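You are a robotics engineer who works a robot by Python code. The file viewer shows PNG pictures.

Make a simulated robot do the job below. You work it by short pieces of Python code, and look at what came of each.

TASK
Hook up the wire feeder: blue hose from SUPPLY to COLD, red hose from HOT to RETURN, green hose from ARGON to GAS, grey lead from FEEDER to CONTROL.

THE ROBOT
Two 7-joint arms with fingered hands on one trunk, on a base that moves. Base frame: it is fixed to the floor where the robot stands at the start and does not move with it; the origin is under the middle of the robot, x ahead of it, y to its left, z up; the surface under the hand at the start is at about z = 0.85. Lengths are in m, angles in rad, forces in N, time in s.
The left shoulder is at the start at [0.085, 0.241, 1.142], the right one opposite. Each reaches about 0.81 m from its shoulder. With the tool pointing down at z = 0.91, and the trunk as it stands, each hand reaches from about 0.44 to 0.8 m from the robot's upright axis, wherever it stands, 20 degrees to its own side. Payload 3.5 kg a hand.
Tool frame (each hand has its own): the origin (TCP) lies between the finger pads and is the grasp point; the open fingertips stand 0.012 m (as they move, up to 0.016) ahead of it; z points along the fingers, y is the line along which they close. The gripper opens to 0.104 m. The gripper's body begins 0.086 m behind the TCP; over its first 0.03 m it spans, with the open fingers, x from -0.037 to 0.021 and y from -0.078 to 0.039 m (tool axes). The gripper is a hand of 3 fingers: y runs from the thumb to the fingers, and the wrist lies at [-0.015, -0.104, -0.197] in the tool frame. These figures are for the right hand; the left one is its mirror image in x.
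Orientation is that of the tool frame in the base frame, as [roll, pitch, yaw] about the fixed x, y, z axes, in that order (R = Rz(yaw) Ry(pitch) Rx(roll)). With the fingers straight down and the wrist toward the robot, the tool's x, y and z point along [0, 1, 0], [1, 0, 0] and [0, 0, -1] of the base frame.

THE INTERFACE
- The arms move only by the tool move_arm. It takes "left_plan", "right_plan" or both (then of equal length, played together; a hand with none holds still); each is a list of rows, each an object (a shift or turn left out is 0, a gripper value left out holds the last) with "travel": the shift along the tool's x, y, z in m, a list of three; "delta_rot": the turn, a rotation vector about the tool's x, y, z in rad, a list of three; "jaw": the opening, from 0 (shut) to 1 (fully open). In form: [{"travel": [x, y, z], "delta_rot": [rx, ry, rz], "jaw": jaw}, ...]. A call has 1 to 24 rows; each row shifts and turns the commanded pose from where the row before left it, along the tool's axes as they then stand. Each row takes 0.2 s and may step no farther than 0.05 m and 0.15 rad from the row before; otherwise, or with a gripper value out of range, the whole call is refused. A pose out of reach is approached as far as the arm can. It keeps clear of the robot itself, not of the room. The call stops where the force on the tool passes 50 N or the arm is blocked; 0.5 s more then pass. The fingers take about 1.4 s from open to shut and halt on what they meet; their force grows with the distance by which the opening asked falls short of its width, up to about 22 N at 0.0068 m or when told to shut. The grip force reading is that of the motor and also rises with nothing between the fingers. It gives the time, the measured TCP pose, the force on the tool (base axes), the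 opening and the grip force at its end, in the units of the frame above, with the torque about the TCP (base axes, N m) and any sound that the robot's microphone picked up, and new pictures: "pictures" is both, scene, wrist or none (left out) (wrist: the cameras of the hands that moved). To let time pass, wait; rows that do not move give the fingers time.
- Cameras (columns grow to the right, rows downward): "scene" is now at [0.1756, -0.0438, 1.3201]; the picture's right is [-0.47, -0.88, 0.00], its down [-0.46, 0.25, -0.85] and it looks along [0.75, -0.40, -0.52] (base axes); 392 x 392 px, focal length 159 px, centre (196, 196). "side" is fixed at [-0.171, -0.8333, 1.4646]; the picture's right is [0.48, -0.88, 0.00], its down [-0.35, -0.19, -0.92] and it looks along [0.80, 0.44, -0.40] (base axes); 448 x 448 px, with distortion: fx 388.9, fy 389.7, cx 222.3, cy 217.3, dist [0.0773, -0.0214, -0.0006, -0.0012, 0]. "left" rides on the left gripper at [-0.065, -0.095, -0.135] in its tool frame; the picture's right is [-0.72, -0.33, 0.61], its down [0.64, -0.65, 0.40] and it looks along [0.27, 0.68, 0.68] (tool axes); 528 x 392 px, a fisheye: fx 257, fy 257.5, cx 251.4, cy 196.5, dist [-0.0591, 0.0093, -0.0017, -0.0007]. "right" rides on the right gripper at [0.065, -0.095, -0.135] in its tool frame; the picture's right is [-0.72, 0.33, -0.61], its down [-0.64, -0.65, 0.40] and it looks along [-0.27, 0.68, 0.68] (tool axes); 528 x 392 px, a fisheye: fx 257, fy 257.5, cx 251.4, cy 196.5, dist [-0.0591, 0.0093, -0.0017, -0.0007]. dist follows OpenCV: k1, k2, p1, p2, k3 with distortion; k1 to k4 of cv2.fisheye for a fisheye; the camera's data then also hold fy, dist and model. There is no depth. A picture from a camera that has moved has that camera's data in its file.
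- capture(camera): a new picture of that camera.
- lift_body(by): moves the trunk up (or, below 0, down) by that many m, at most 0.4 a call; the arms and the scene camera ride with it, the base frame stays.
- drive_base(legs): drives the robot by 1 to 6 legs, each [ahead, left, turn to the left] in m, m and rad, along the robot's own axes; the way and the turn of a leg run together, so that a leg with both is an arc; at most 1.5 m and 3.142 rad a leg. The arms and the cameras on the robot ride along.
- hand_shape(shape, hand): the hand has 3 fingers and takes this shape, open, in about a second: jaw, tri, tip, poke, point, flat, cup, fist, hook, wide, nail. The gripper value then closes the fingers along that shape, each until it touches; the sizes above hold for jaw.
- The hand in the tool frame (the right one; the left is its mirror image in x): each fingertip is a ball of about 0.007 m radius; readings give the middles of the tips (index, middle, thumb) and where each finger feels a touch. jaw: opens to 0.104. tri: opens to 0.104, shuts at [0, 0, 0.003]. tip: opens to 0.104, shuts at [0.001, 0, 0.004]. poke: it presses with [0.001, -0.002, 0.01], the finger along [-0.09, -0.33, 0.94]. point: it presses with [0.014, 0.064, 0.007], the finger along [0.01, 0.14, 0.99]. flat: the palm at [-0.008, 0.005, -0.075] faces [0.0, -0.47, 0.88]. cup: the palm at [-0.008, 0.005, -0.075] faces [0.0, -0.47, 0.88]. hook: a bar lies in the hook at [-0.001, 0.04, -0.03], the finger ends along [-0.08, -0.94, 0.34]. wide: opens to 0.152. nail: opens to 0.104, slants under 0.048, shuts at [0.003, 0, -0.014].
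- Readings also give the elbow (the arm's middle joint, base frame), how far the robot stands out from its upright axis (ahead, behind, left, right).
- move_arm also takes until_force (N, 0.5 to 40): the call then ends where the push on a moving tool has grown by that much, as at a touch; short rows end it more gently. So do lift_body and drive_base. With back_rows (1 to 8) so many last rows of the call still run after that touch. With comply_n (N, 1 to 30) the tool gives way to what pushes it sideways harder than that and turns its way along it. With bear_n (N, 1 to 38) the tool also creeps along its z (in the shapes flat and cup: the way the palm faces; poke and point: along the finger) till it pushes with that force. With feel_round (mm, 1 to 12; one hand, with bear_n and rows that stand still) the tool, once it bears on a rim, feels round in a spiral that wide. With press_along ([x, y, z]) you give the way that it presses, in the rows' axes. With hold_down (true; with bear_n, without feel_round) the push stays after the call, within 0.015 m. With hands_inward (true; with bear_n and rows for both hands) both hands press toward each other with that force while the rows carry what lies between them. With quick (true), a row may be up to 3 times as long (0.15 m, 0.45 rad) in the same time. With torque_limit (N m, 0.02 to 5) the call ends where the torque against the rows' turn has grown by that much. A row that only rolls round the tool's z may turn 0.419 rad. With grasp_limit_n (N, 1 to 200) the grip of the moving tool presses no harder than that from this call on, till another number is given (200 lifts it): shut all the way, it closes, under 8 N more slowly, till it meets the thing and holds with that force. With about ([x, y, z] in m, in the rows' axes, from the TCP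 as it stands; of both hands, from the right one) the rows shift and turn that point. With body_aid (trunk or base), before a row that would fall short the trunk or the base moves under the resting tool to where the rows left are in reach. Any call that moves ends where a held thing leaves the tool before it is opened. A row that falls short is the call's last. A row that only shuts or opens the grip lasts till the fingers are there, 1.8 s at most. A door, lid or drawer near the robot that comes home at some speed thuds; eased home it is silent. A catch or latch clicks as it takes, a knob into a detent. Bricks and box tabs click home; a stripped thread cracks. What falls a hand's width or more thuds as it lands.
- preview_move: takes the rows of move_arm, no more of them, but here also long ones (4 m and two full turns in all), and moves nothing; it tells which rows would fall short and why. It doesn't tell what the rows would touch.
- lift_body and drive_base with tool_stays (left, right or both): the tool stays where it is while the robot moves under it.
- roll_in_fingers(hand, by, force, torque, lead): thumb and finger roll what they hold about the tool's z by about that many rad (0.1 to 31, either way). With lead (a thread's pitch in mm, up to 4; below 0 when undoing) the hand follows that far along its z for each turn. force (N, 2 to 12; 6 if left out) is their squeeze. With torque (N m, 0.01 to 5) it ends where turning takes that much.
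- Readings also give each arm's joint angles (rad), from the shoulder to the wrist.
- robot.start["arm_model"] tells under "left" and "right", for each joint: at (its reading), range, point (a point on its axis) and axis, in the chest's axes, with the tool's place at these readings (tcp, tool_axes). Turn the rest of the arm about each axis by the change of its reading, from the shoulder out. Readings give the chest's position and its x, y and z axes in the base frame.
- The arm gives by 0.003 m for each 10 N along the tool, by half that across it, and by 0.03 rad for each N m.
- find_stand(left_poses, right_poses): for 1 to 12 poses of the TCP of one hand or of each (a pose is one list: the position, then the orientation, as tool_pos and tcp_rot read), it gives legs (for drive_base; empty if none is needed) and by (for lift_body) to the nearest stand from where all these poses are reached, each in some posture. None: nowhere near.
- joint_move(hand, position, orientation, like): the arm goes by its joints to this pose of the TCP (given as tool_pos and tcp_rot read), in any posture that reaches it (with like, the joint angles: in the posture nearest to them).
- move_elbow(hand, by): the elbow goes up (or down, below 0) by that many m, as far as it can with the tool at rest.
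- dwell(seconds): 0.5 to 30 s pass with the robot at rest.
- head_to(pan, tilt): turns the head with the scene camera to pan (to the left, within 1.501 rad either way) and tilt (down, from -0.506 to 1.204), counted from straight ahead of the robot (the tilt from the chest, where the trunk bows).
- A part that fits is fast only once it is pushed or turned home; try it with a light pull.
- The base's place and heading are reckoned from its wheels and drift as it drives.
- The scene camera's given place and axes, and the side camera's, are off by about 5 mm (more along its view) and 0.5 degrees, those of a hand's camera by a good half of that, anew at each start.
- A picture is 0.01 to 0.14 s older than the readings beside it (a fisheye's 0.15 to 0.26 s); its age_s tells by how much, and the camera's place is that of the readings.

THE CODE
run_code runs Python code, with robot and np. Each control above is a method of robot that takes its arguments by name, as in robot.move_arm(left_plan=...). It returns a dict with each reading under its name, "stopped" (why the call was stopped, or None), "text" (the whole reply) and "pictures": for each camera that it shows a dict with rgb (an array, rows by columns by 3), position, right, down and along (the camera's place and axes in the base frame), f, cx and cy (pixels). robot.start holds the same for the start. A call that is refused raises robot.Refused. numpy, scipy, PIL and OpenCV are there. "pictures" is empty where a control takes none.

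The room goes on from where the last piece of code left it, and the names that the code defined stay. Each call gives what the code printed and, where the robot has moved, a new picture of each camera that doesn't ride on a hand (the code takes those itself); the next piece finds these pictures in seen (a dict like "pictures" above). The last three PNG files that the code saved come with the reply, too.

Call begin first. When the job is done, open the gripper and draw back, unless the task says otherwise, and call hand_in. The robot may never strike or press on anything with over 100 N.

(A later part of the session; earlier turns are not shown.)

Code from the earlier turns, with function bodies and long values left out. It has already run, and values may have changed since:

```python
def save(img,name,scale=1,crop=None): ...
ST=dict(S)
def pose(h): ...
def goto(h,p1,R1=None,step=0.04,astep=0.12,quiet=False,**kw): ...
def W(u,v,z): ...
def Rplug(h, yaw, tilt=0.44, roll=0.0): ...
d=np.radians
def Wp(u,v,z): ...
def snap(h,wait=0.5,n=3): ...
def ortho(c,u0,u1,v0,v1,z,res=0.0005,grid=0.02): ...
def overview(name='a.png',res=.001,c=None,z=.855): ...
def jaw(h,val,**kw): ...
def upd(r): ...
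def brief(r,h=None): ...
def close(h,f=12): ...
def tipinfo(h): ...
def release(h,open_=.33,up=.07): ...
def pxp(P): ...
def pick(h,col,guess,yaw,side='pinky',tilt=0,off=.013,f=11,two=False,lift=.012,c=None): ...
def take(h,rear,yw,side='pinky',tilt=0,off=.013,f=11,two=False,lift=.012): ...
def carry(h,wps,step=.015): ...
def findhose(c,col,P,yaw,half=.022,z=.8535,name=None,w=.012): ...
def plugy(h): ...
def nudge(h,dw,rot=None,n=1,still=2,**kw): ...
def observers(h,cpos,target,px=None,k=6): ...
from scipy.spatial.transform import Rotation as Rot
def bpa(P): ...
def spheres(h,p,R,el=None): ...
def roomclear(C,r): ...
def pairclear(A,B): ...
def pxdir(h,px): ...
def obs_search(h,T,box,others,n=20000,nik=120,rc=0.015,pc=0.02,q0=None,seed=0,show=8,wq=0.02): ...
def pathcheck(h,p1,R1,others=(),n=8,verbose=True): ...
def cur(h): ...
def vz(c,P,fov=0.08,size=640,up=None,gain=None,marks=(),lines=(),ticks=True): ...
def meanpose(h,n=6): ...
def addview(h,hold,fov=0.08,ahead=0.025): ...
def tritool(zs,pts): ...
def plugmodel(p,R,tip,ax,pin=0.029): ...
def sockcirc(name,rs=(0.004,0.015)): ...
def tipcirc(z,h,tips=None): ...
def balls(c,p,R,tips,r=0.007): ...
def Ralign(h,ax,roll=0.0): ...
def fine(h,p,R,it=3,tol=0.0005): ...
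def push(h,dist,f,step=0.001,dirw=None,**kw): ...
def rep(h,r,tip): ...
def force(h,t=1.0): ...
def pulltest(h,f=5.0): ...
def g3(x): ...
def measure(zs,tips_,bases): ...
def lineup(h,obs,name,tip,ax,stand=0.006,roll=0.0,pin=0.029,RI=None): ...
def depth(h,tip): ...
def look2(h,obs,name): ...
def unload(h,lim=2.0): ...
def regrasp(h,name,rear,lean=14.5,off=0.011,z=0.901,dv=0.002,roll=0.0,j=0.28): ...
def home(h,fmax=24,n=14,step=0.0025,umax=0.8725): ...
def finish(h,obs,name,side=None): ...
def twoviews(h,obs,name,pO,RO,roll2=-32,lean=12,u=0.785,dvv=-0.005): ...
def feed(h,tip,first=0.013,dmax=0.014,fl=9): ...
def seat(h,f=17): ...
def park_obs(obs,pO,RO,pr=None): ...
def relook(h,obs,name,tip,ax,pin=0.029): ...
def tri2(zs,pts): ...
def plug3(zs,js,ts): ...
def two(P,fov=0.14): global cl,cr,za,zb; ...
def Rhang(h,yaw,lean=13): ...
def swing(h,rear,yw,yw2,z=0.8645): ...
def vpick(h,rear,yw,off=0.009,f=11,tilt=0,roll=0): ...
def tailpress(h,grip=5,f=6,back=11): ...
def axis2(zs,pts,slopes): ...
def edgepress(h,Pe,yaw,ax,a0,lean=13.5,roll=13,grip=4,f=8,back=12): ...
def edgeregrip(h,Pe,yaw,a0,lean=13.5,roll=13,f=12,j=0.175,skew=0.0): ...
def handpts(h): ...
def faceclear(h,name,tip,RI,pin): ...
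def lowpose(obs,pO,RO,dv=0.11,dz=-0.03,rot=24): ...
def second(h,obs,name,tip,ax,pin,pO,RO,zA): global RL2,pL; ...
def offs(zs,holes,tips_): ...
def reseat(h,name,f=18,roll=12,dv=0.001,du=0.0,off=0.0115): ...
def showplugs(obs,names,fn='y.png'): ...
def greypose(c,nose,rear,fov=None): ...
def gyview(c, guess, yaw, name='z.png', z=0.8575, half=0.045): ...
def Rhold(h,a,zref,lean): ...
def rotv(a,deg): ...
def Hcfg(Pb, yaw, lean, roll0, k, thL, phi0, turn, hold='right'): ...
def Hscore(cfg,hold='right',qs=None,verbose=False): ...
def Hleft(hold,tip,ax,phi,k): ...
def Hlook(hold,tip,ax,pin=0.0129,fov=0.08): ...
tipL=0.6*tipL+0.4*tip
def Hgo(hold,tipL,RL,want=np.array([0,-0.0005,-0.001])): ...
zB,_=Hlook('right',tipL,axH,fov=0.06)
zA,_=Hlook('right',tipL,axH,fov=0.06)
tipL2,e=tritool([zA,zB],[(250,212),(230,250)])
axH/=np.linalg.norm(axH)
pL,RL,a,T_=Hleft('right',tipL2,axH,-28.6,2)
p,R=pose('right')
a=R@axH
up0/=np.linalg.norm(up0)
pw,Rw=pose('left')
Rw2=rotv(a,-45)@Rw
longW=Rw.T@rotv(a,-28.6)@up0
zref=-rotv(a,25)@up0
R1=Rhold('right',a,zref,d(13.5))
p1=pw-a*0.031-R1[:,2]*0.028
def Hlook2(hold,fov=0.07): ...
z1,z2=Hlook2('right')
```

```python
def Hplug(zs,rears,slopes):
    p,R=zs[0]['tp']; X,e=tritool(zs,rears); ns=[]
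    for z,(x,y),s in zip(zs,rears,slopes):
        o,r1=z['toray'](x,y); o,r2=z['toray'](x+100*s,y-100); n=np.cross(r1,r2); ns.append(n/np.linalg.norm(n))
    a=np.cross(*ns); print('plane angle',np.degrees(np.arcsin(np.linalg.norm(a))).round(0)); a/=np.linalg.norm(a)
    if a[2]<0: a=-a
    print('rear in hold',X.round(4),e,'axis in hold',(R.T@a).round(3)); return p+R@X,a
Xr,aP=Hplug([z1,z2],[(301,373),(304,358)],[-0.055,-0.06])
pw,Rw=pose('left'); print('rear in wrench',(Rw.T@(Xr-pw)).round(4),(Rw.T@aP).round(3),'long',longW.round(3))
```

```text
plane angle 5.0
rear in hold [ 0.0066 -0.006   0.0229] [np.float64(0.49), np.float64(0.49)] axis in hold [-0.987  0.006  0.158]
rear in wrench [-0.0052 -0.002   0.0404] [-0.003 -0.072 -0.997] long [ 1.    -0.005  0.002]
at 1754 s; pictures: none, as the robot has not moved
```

```python
def Haxis(z1,rear_px,slope,Xr,wr='left'):
    pw,Rw=pose(wr); x,y=rear_px; o,r1=z1['toray'](x,y); o,r2=z1['toray'](x+100*slope,y-100); n=np.cross(r1,r2)
    ft=np.array(ST[wr+'_fingertips']); c0=(ft[0]+ft[2])/2; c0[0]=0
    t=-(n@(pw+Rw@c0-o))/(n@Rw[:,0]); c0[0]=t; a=pw+Rw@c0-Xr; print('pin point',c0.round(4),'len',np.linalg.norm(a).round(4)); a/=np.linalg.norm(a); print('axis in wrench',(Rw.T@a).round(3)); return a
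aP=Haxis(z1,(301,373),-0.055,Xr)
def Hgrip(hold,Xr,aP,lean=13.5,off=0.0108,a0=np.array([0,-0.002,0.0038]),skew=1.5):
    p,R=pose(hold); zr=R[:,2]-aP*(R[:,2]@aP); zr/=np.linalg.norm(zr); s=1 if hold=='right' else -1
    R1=Rhold(hold,rotv(zr,skew*s)@aP,zr,d(lean)); C=Xr+aP*off
    return C-R1@a0,R1
p1,R1=Hgrip('right',Xr,aP); p,R=pose('right'); print((R.T@(p1-p)).round(4),np.degrees(Rot.from_matrix(R.T@R1).as_rotvec()).round(1))
lw=Rw@longW; print('long axis in right tool',(R1.T@lw).round(3))
goto('right',p1-R1[:,2]*0.016,R1,step=0.005,astep=0.05,quiet=True)
goto('right',p1,R1,step=0.002,until_force=1.5)
z1,z2=Hlook2('right'); tipinfo('right'); p,R=pose('right'); print((R.T@(p1-p)).round(4))
```

```text
pin point [-0.0028 -0.002   0.0037] len 0.0368
axis in wrench [ 0.065  0.001 -0.998]
[-0.0034 -0.0037  0.0215] [ 0.4  0.1 -2.2]
long axis in right tool [-0.004  0.99   0.14 ]
right uvz [0.581  0.0456 0.9302] F [0.5 0.3 0.1] M [-0.    0.01  0.01] gap 0.0315 gf 0.1 q [ 1.32  0.53 -1.65  1.98  0.56 -0.63 -0.88] el [ 0.41 -0.36  1.11] 
  tips [[0.009, 0.0228, 0.0043], [-0.0086, 0.0231, 0.0027], [0.0003, -0.0246, 0.0027]]
[-0.0001 -0.0007 -0.    ]
at 1758 s; pictures: scene, side, z.png
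```

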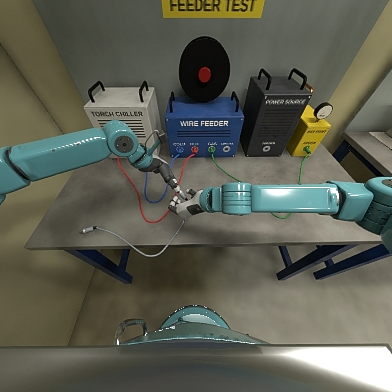

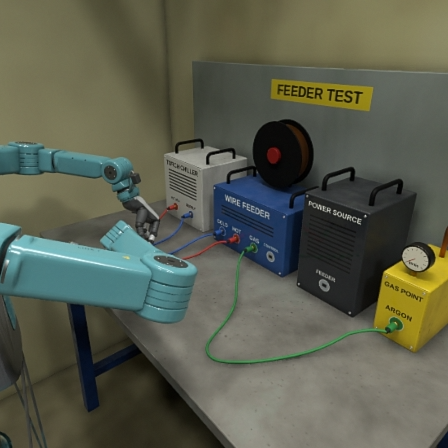

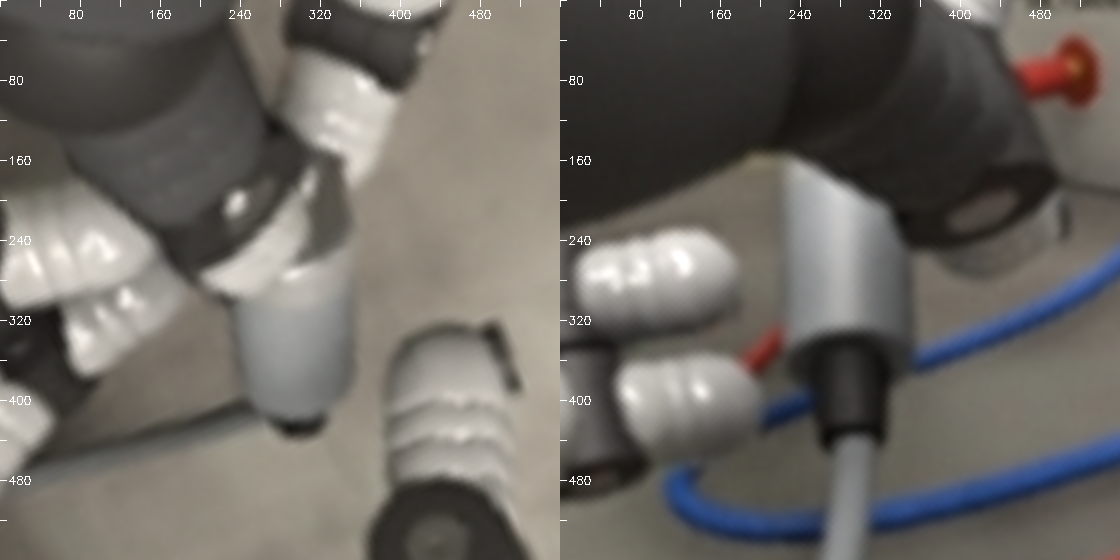

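```python
def touches(h,n=8):
    T=[];F=[]
    for i in range(n):
        r=upd(robot.dwell(seconds=0.5)); t=r.get(h+'_touch')
        if t: T.append([x if x else [np.nan]*3 for x in t])
        F.append(r[h+'_fingertips'])
    Fm=np.mean(F,0); print('tips',Fm.round(4).tolist())
    if T: Tm=np.nanmean(np.array(T,float),0); print('touch-tip',(Tm-Fm).round(4).tolist())
close('right',5); brief(None,'left'); touches('right')
z1,z2=Hlook2('right')
```

```text
right uvz [0.5804 0.0457 0.9304] F [-0.4 -0.3 -0. ] M [-0.03 -0.01 -0.01] gap 0.0096 gf 4.7 q [ 1.32  0.53 -1.65  1.98  0.56 -0.63 -0.88] el [ 0.41 -0.36  1.1 ] [[0.0094, 0.0058, 0.004], [-0.0083, 0.0059, 0.0055], [0.0003, -0.0099, 0.0038]]
left uvz [0.5982 0.0651 0.9479] F [ 0.2  1.  -0.5] M [-0.02 -0.04  0.03] gap 0.0002 gf 13.6 q [ 1.48  0.61 -1.49  1.62  1.48 -1.09  1.37] el [0.42 0.4  1.15] [[-0.0008, 0.0026, 0.0049], None, [-0.0008, -0.0043, 0.0034]]
tips [[0.0088, 0.0108, 0.0046], [-0.0082, 0.0112, 0.0034], [-0.0002, -0.0154, 0.0035]]
touch-tip [[-0.0, -0.0051, -0.0006], [-0.0004, -0.0052, 0.0015], [0.0004, 0.0056, 0.0004]]
at 1765 s; pictures: scene, side, z.png
```

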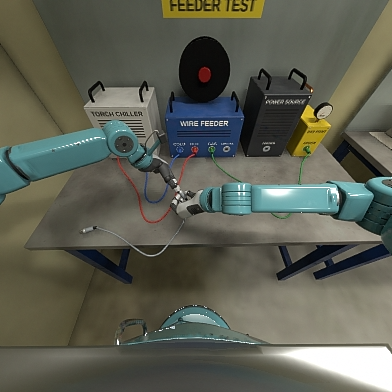

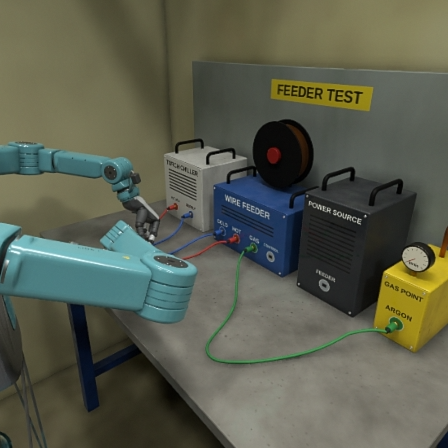

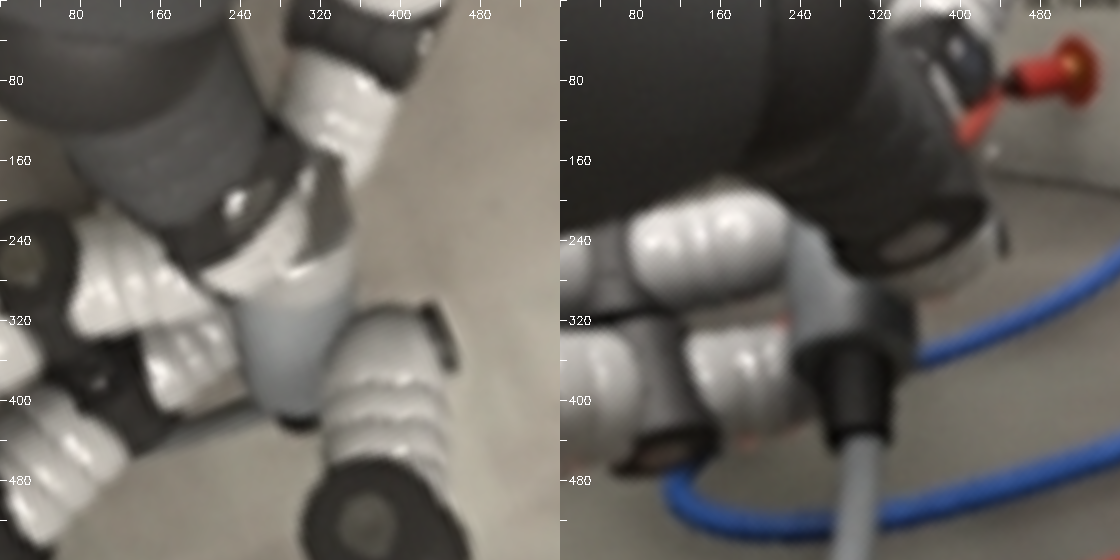

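```python
jaw('right',0.18); p,R=pose('right'); goto('right',p-R[:,2]*0.003,R,quiet=True); goto('right',p+R[:,2]*0.0012,R,step=0.0015,quiet=True)
print((R.T@(pose('right')[0]-p)).round(4))
close('right',6); touches('right',8)
```

```text
[ 0.0007 -0.0005  0.0028]
right uvz [0.5832 0.0458 0.9289] F [ 0.4 -0.3  0. ] M [-0.01 -0.01  0.03] gap 0.0094 gf 6.0 q [ 1.32  0.53 -1.65  1.97  0.57 -0.62 -0.89] el [ 0.41 -0.36  1.11] [[0.0087, 0.0067, 0.0029], [-0.0092, 0.0075, 0.0038], [-0.0004, -0.0077, 0.0031]]
tips [[0.0083, 0.01, 0.0034], [-0.0086, 0.0117, 0.0042], [0.0006, -0.0116, 0.0031]]
touch-tip [[-0.0001, -0.0025, -0.0063], [-0.0007, -0.0045, -0.0015], [-0.0018, 0.0047, -0.0036]]
at 1774 s; pictures: scene, side
```

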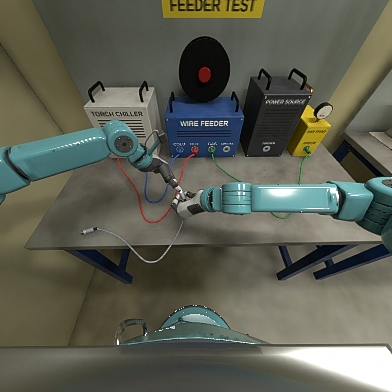

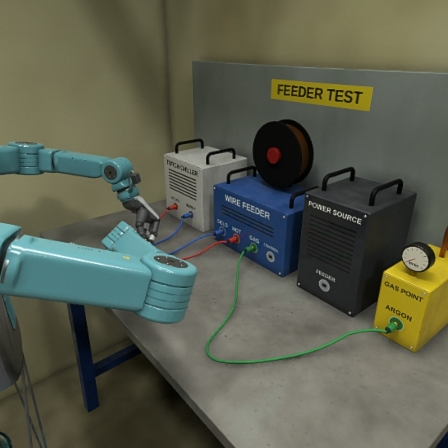

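```python
za,zb=Hlook2('right')
jaw('right',0.28); upd(robot.dwell(seconds=0.5)); tipinfo('left'); brief(None,'left')
z1,z2=Hlook2('right'); save(np.hstack([za['im'],zb['im']]),'y.png')
```

```text
tips [[-0.0008, 0.0072, 0.0059], [0.0091, -0.0019, -0.0585], [0.0038, -0.0089, 0.002]]
left uvz [0.5982 0.0648 0.9479] F [-0.2 -0.1 -0.2] M [-0.01 -0.02 -0.01] gap 0.001 gf 14.1 q [ 1.48  0.61 -1.49  1.62  1.48 -1.09  1.37] el [0.42 0.4  1.16] [[-0.0002, 0.003, 0.0037], None, [0.0018, -0.0048, 0.0031]]
at 1778 s; pictures: scene, side, z.png, y.png
```

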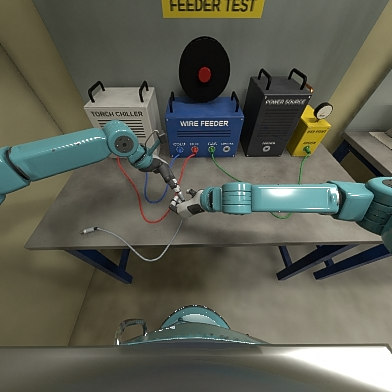

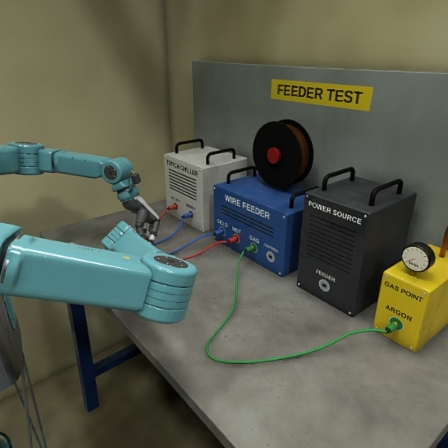

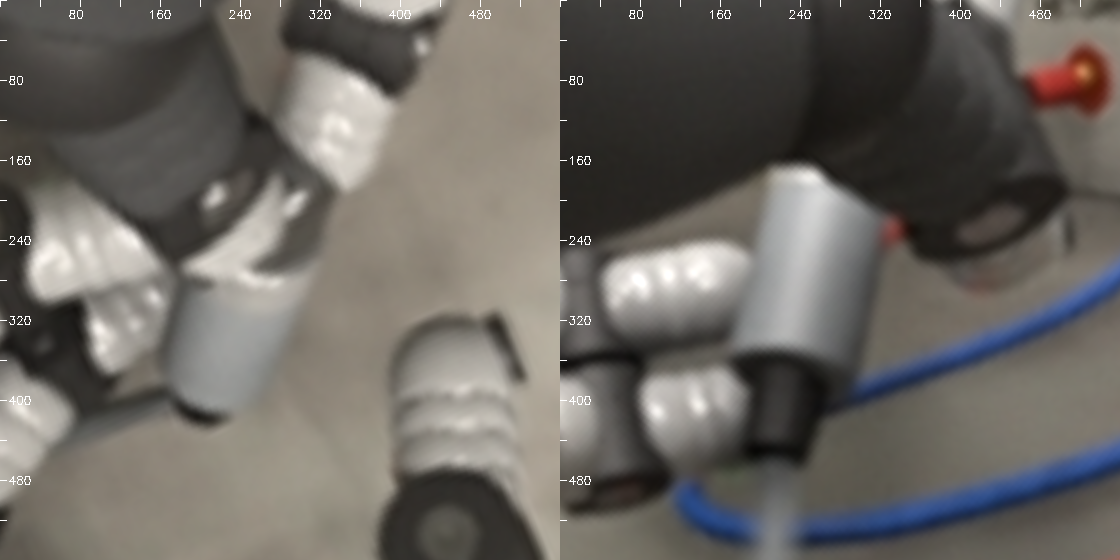

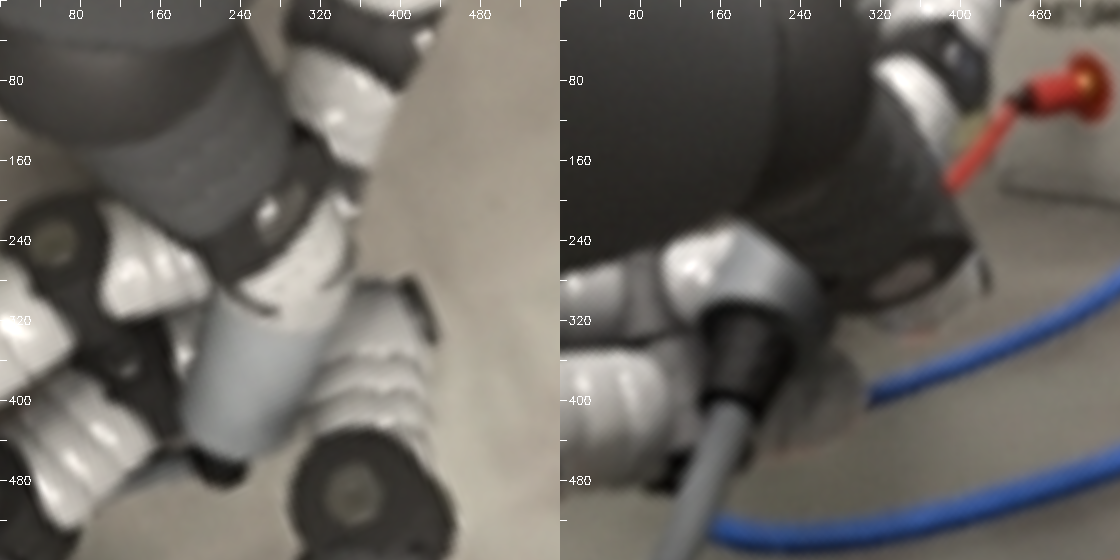

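```python
jaw('right',0.40); p,R=pose('right'); goto('right',p-R[:,2]*0.012+R[:,1]*0.004,R,step=0.004,quiet=True); goto('right',p-R[:,2]*0.026+R[:,1]*0.006,R,step=0.005,quiet=True)
upd(robot.dwell(seconds=1.0)); touches('left',4)
z1,z2=Hlook2('right')
```

```text
tips [[-0.001, 0.0067, 0.0043], [0.0091, -0.0019, -0.0585], [0.0, -0.01, 0.0023]]
code213:8: RuntimeWarning: Mean of empty slice
  if T: Tm=np.nanmean(np.array(T,float),0); print('touch-tip',(Tm-Fm).round(4).tolist())
touch-tip [[-0.0002, -0.0036, -0.0001], [nan, nan, nan], [-0.0004, 0.005, 0.0005]]
at 1786 s; pictures: scene, side, z.png
```

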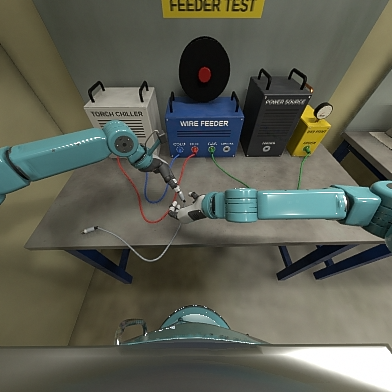

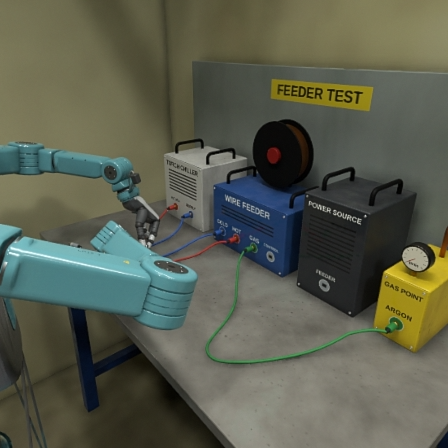

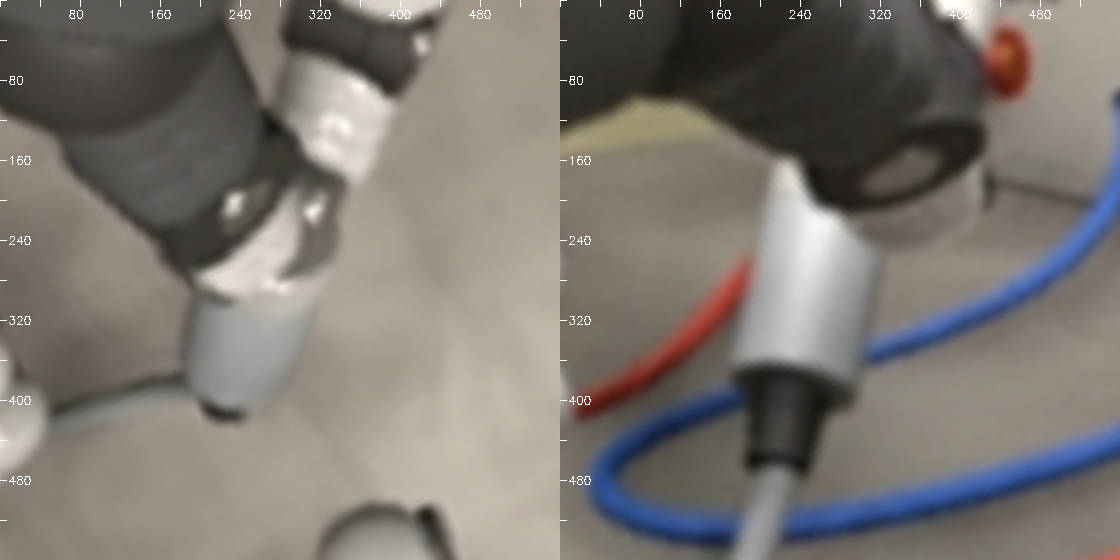

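```python
Xr,aP0=Hplug([z1,z2],[(239,362),(235,387)],[0.29,0.18])
pw,Rw=pose('left'); print('rear in wrench',(Rw.T@(Xr-pw)).round(4),(Rw.T@aP0).round(3))
aP=Haxis(z1,(239,362),0.29,Xr)
p1,R1=Hgrip('right',Xr,aP,lean=13,a0=np.array([0,-0.002,0.004])); p,R=pose('right'); print((R.T@(p1-p)).round(4),np.degrees(Rot.from_matrix(R.T@R1).as_rotvec()).round(1))
n_=Rw[:,1]; lw=np.cross(n_,aP); lw/=np.linalg.norm(lw); print('long axis in right tool',(R1.T@lw).round(3))
print(pathcheck('right',p1,R1,[],n=2))
A=spheres('right',p1,R1); B=cur('left'); print('pair',pairclear((A[0][2:],A[1][2:]),(B[0][2:],B[1][2:])))
```

```text
plane angle 27.0
rear in hold [0.0098 0.0014 0.0238] [np.float64(0.16), np.float64(0.16)] axis in hold [-0.947 -0.205  0.249]
rear in wrench [ 0.0033 -0.0035  0.0418] [-0.163  0.052 -0.985]
pin point [-0.0031 -0.0019  0.0034] len 0.0389
axis in wrench [-0.163  0.04  -0.986]
[-0.0005  0.0018  0.0229] [ 0.3  0.8 13.6]
long axis in right tool [-0.067 -0.982 -0.174]
0.50 [0.568 0.045 0.933] e 0.000 m 0.48 rc 0.060 pc 1.000 [ 1.23  0.57 -1.57  2.03  0.47 -0.63 -0.78] [ 0.39 -0.37  1.09]
1.00 [0.578 0.05  0.928] e 0.000 m 0.53 rc 0.059 pc 1.000 [ 1.14  0.56 -1.51  1.99  0.42 -0.57 -0.72] [ 0.38 -0.36  1.07]
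0.05877368343360845
pair 0.03379696716596964
at 1786 s; pictures: none, as the robot has not moved
```

```python
goto('right',p1-R1[:,2]*0.02,R1,step=0.005,astep=0.05,quiet=True); jaw('right',0.28)
goto('right',p1,R1,step=0.002,until_force=1.5)
p,R=pose('right'); e=R.T@(p1-p); print(e.round(4))
if abs(e[2])<0.0008:
    close('right',4); touches('right',6)
z1,z2=Hlook2('right')
```

```text
right uvz [0.5788 0.0491 0.9272] F [0.2 0.4 0. ] M [-0.01 -0.01 -0.03] gap 0.0266 gf 0.1 q [ 1.14  0.57 -1.52  1.98  0.41 -0.56 -0.71] el [ 0.38 -0.37  1.07] 
[-0.0003  0.0007 -0.0011]
at 1795 s; pictures: scene, side, z.png
```

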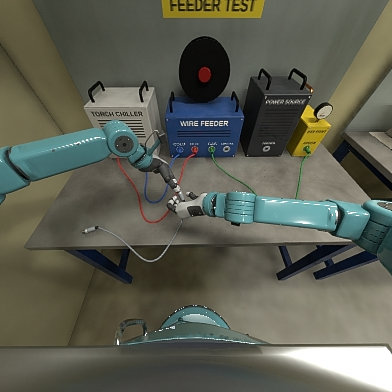

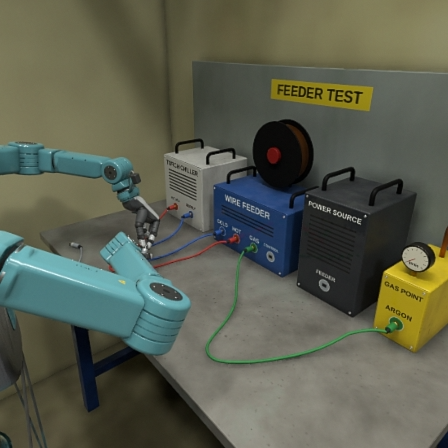

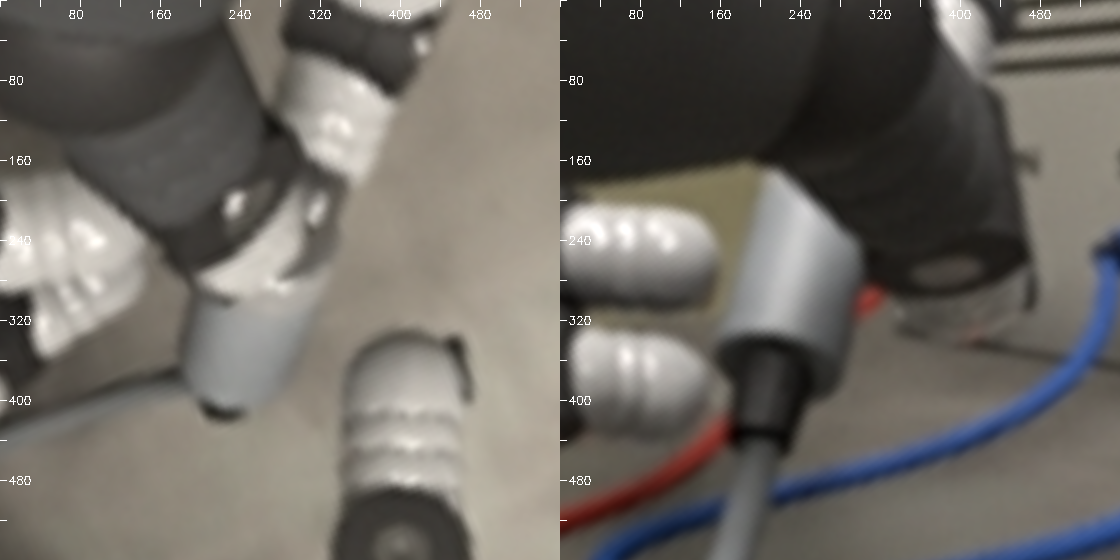

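```python
Xr2,aP2=Hplug([z1,z2],[(238,360),(219,367)],[0.29,0.25])
p,R=pose('right'); print('grip pt in tool',(R.T@(Xr2+aP*0.0108-p)).round(4),(R.T@(Xr+aP*0.0108-p)).round(4))
goto('right',p1+R1[:,2]*0.0002,R1,quiet=True); p,R=pose('right'); e=R.T@(p1-p); print(e.round(4))
if abs(e[2])<0.0009:
    close('right',4); touches('right',6)
z1,z2=Hlook2('right')
```

```text
plane angle 31.0
rear in hold [ 0.0089 -0.0008  0.0007] [np.float64(0.67), np.float64(0.67)] axis in hold [-0.953  0.037  0.3  ]
grip pt in tool [-0.0012 -0.0007  0.0024] [-0.0001 -0.0016  0.003 ]
[-0.0012 -0.0002  0.0016]
at 1797 s; pictures: scene, side, z.png
```

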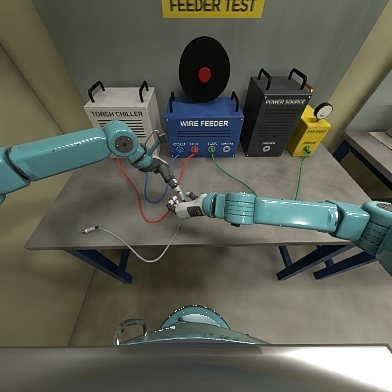

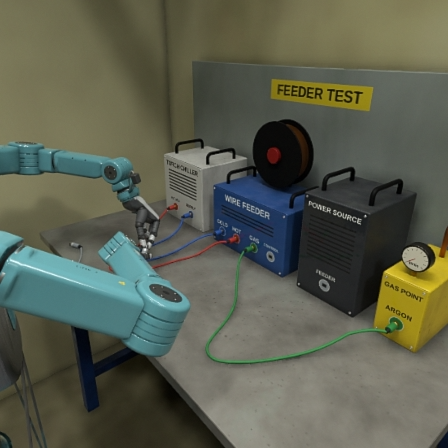

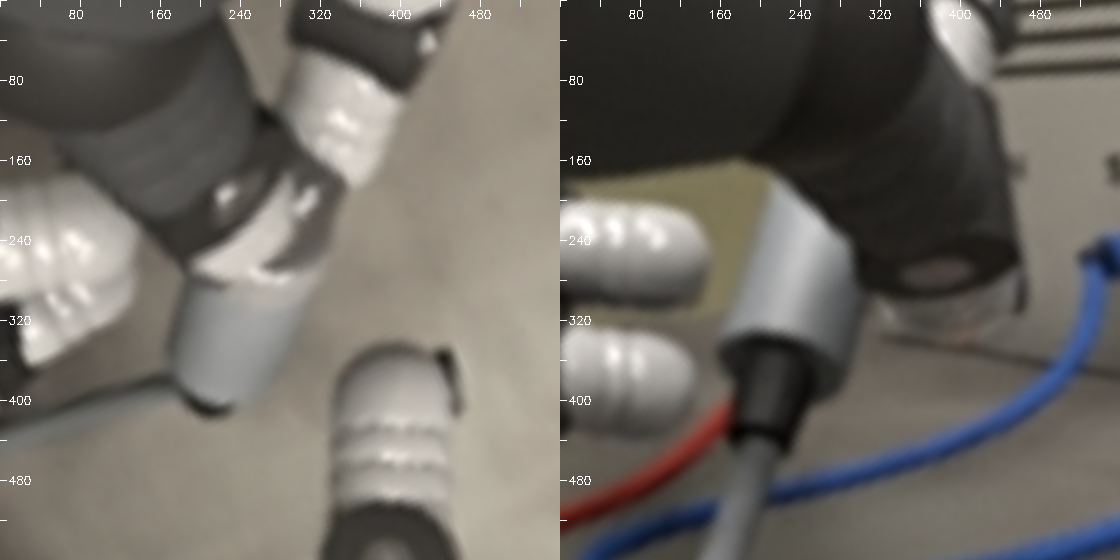

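```python
ims=[]
for i in range(4):
    upd(robot.dwell(seconds=1.0)); print(ST['left_fingertips'][0],ST['left_fingertips'][2],ST['left_grip_force'],ST['left_finger_gap'])
    c1=snap('left',wait=0.5,n=1); pw,Rw=c1['ttool']; ims.append(vz(c1,pw+Rw[:,2]*0.026,fov=0.06,size=320,up=-Rw[:,2])['im'])
save(np.hstack(ims),'y.png')
z1,z2=Hlook2('right')
```

```text
[-0.0011, 0.0074, 0.0048] [-0.0007, -0.0087, 0.0028] 14.5 0.0005
[-0.0011, 0.0074, 0.0048] [-0.0007, -0.0087, 0.0028] 14.0 0.0005
[-0.0011, 0.0074, 0.0048] [-0.0007, -0.0087, 0.0028] 14.4 0.0005
[-0.0008, 0.0074, 0.0048] [-0.0007, -0.0087, 0.0028] 13.8 0.0013
at 1807 s; pictures: scene, side, y.png, z.png
```

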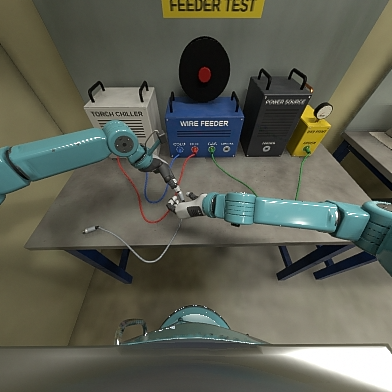

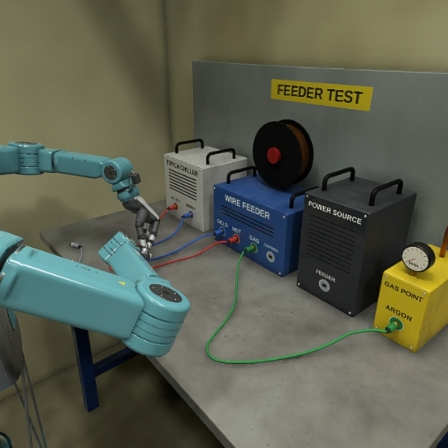

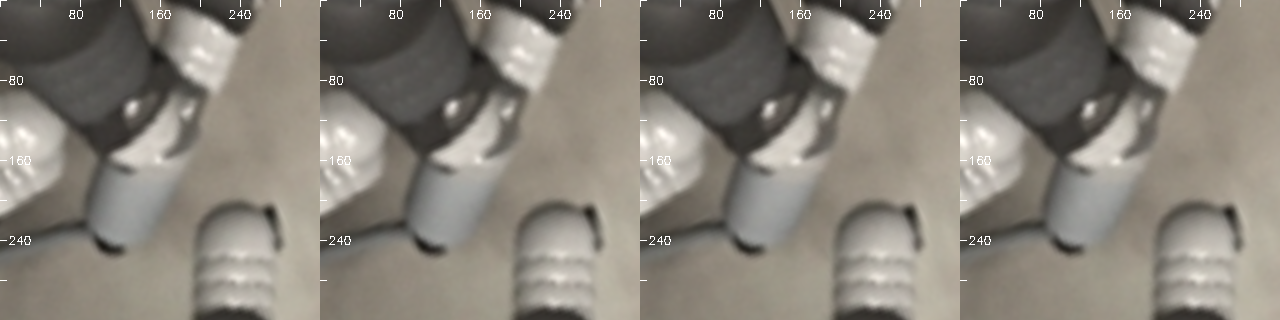

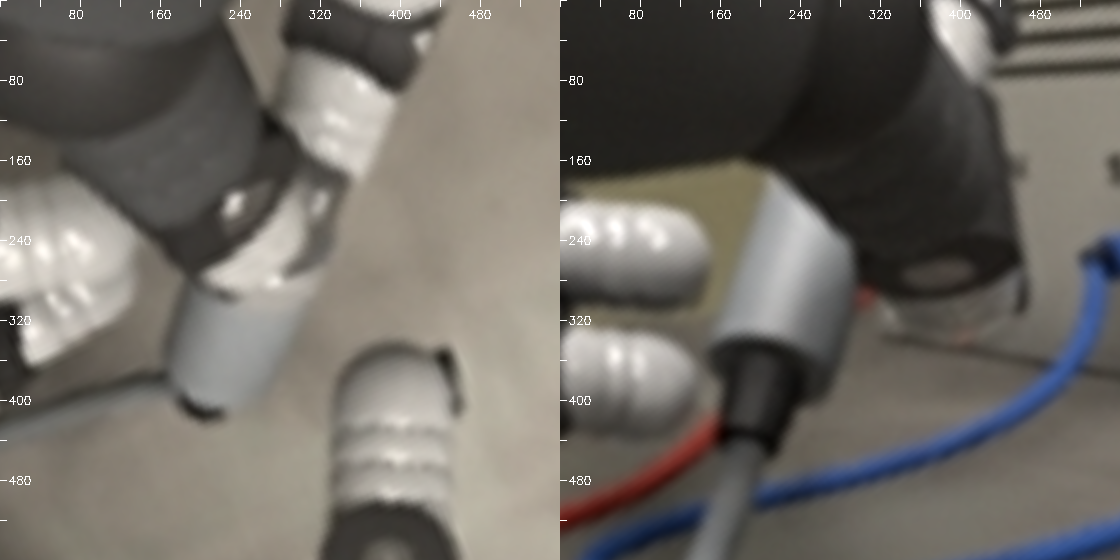

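```python
Xr,aP0=Hplug([z1,z2],[(222,357),(211,368)],[0.40,0.30]); aP=Haxis(z1,(222,357),0.40,Xr)
p,R=pose('right'); print('axis in tool',(R.T@aP).round(3),'grip pt',(R.T@(Xr+aP*0.0108-p)).round(4))
p1,R1=Hgrip('right',Xr,aP,lean=13,a0=np.array([0,-0.002,0.0036])); print((R.T@(p1-p)).round(4),np.degrees(Rot.from_matrix(R.T@R1).as_rotvec()).round(1))
for k in range(3):
    goto('right',p1,R1,quiet=True); p,R=pose('right'); e=R.T@(p1-p); print(e.round(4))
    if abs(e[2])<0.0007: break
if abs(e[2])<0.001:
    close('right',5); touches('right',4)
z1,z2=Hlook2('right')
```

```text
plane angle 36.0
rear in hold [0.0086 0.0002 0.0018] [np.float64(0.15), np.float64(0.15)] axis in hold [-0.961 -0.023  0.277]
pin point [-0.0026 -0.0006  0.0038] len 0.0378
axis in wrench [-0.209  0.112 -0.971]
axis in tool [-0.959 -0.027  0.281] grip pt [-0.0019 -0.0001  0.0049]
[-0.0022  0.0019  0.0014] [0.3 3.3 3.1]
[ 0.0002  0.     -0.0002]
right uvz [0.5777 0.0514 0.9285] F [ 0.2 -1.4  0.5] M [ 0.02 -0.01  0.  ] gap 0.008 gf 5.5 q [ 1.14  0.55 -1.49  1.99  0.44 -0.61 -0.66] el [ 0.39 -0.36  1.07] [[0.0087, 0.0082, 0.0047], [-0.0083, 0.0075, 0.005], [-0.0007, -0.008, 0.0041]]
tips [[0.0087, 0.0129, 0.0042], [-0.0089, 0.0131, 0.0043], [0.0, -0.0139, 0.0044]]
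touch-tip [[0.0, -0.0048, -0.0004], [0.001, -0.0059, 0.0008], [0.0002, 0.0056, -0.0004]]
at 1812 s; pictures: scene, side, z.png
```

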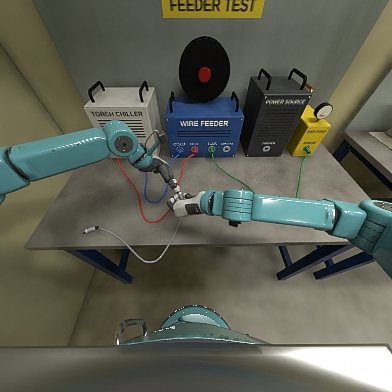

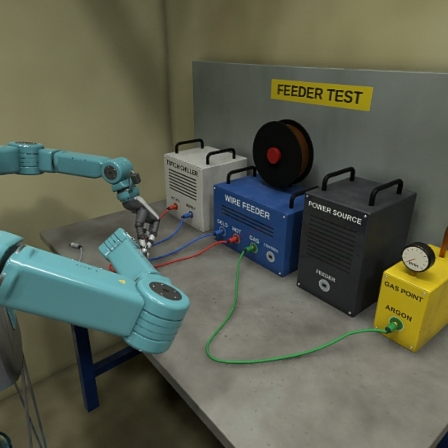

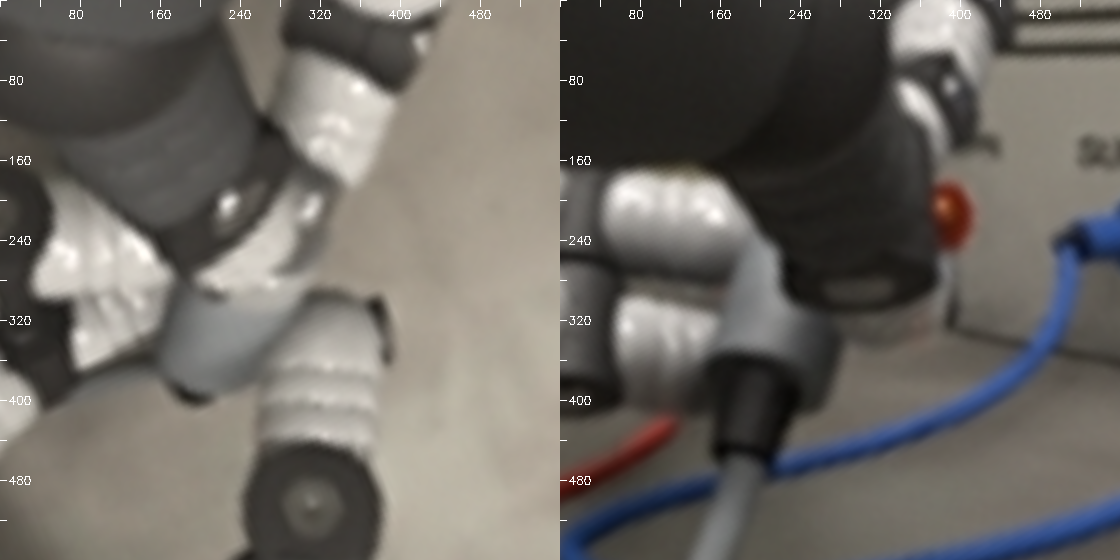

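```python
close('right',12); jaw('left',0.22); pw,Rw=pose('left'); goto('left',pw-Rw[:,2]*0.025,Rw,step=0.006,quiet=True)
close('right',18); touches('right',4)
tip=np.array([-0.031,-0.001,0.011]); axH=np.array([-0.974,0,0.225])
zA,_=Hlook('right',tip,axH,fov=0.06)
p,R=pose('right'); a=R@axH; pw,Rw=pose('left')
goto('left',p+R@tip+a*0.03,rotv(a,-55)@Rw,step=0.008,astep=0.08)
zB,_=Hlook('right',tip,axH,fov=0.06)
save(np.hstack([zA['im'],zB['im']]),'z.png'); save(np.hstack([zA['raw'],zB['raw']]),'y.png')
```

```text
right uvz [0.5777 0.0515 0.9285] F [ 0.7 -1.1  0.4] M [ 0.01  0.04 -0.01] gap 0.008 gf 12.2 q [ 1.14  0.55 -1.49  1.99  0.44 -0.6  -0.66] el [ 0.39 -0.36  1.07] [[0.0104, 0.0078, 0.0039], [-0.0092, 0.0083, 0.004], [0.0002, -0.0078, 0.004]]
right uvz [0.5775 0.0517 0.9284] F [-0.1 -0.1 -0.1] M [-0.01 -0.    0.01] gap 0.0072 gf 18.0 q [ 1.14  0.55 -1.49  1.98  0.44 -0.6  -0.67] el [ 0.38 -0.36  1.07] [[0.0096, 0.0085, 0.0043], [-0.0079, 0.0075, 0.0055], [-0.0004, -0.0063, 0.0044]]
tips [[0.009, 0.0129, 0.0042], [-0.0092, 0.0126, 0.0041], [0.0002, -0.0119, 0.0038]]
touch-tip [[-0.0005, -0.0041, 0.0], [0.0011, -0.0045, 0.0005], [-0.0001, 0.0052, 0.0004]]
tip in wrench frame [-0.0048 -0.0014  0.0234]
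left uvz [0.6179 0.0721 0.9713] F [-0.8  0.  -0.1] M [ 0.02 -0.01 -0.01] gap 0.0245 gf 0.1 q [ 1.23  0.48 -1.09  1.07  2.11 -1.22 -0.14] el [0.42 0.37 1.09] 
tip in wrench frame [ 0.0058 -0.0051  0.0285]
at 1824 s; pictures: scene, side, z.png, y.png
```

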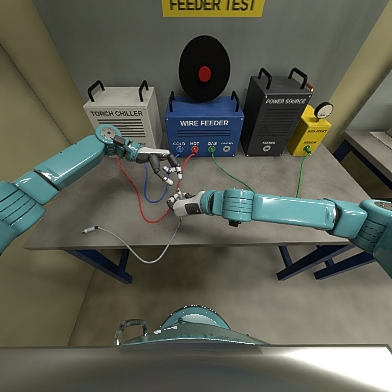

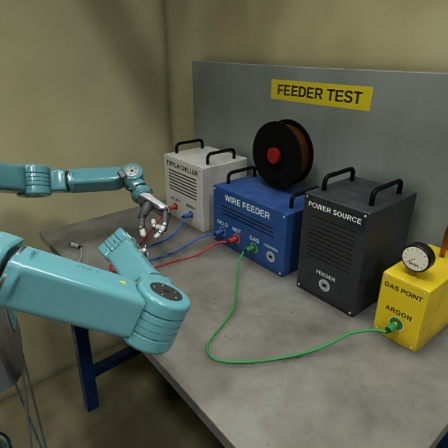

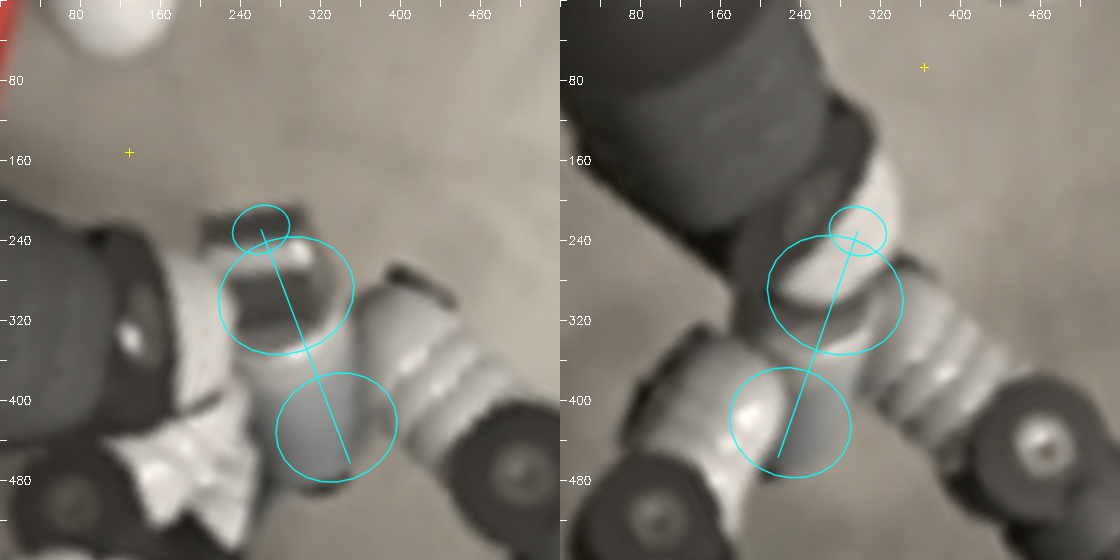

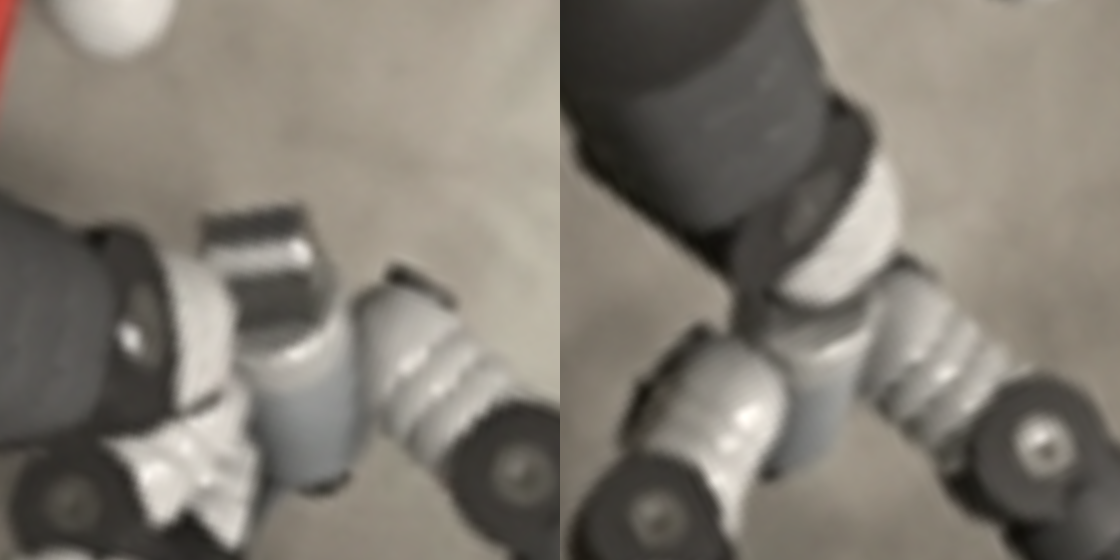

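```python
pw,Rw=pose('left'); goto('left',pw-Rw[:,2]*0.04+W(0,0.05,0.02),Rw,quiet=True)
goto('left',Wp(0.56,0.30,1.02),Rplug('left',d(60),d(10),0))
upd(robot.hand_shape(shape='tri',hand='left')); jaw('left',0.3)
R2=Rplug('right',d(-20),d(13),0); p2=Wp(0.63,0.03,0.90)
print(pathcheck('right',p2,R2,[cur('left')],n=6))
goto('right',p2,R2,step=0.01,astep=0.06)
c=overview('a.png')
cl=snap('left'); save(ortho(cl,0.40,0.62,0.24,0.50,0.8575,0.00035),'b.png')
```

```text
left uvz [0.5588 0.2973 1.0187] F [-0.1  0.1 -0.3] M [ 0.01  0.01 -0.02] gap 0.0245 gf 0.1 q [ 1.4   1.3  -1.21  2.23  1.15 -1.14  0.41] el [0.27 0.54 1.19] 
0.17 [0.586 0.048 0.924] e 0.000 m 0.55 rc 0.056 pc 0.172 [ 1.14  0.52 -1.44  1.96  0.51 -0.7  -0.56] [ 0.39 -0.35  1.06]
0.33 [0.595 0.044 0.919] e 0.000 m 0.60 rc 0.052 pc 0.168 [ 1.14  0.48 -1.4   1.91  0.59 -0.78 -0.46] [ 0.4  -0.34  1.06]
0.50 [0.604 0.041 0.914] e 0.000 m 0.67 rc 0.048 pc 0.162 [ 1.15  0.44 -1.36  1.84  0.68 -0.86 -0.37] [ 0.4  -0.33  1.07]
0.67 [0.613 0.037 0.909] e 0.000 m 0.76 rc 0.043 pc 0.158 [ 1.17  0.4  -1.32  1.76  0.78 -0.92 -0.29] [ 0.41 -0.32  1.07]
0.83 [0.621 0.034 0.905] e 0.000 m 0.76 rc 0.038 pc 0.159 [ 1.18  0.36 -1.28  1.66  0.87 -0.98 -0.23] [ 0.41 -0.31  1.07]
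1.00 [0.63 0.03 0.9 ] e 0.000 m 0.71 rc 0.033 pc 0.165 [ 1.19  0.31 -1.24  1.54  0.96 -1.03 -0.17] [ 0.42 -0.29  1.07]
0.03307688980564427
right uvz [0.6292 0.0301 0.9001] F [-0.2  0.7  0.7] M [-0.01 -0.01  0.04] gap 0.0078 gf 18.2 q [ 1.19  0.31 -1.25  1.53  0.96 -1.03 -0.16] el [ 0.42 -0.29  1.07] [[0.0086, 0.0078, 0.0031], [-0.0071, 0.0069, 0.0032], [0.0009, -0.008, 0.0037]]
at 1835 s; pictures: scene, side, a.png, b.png
```

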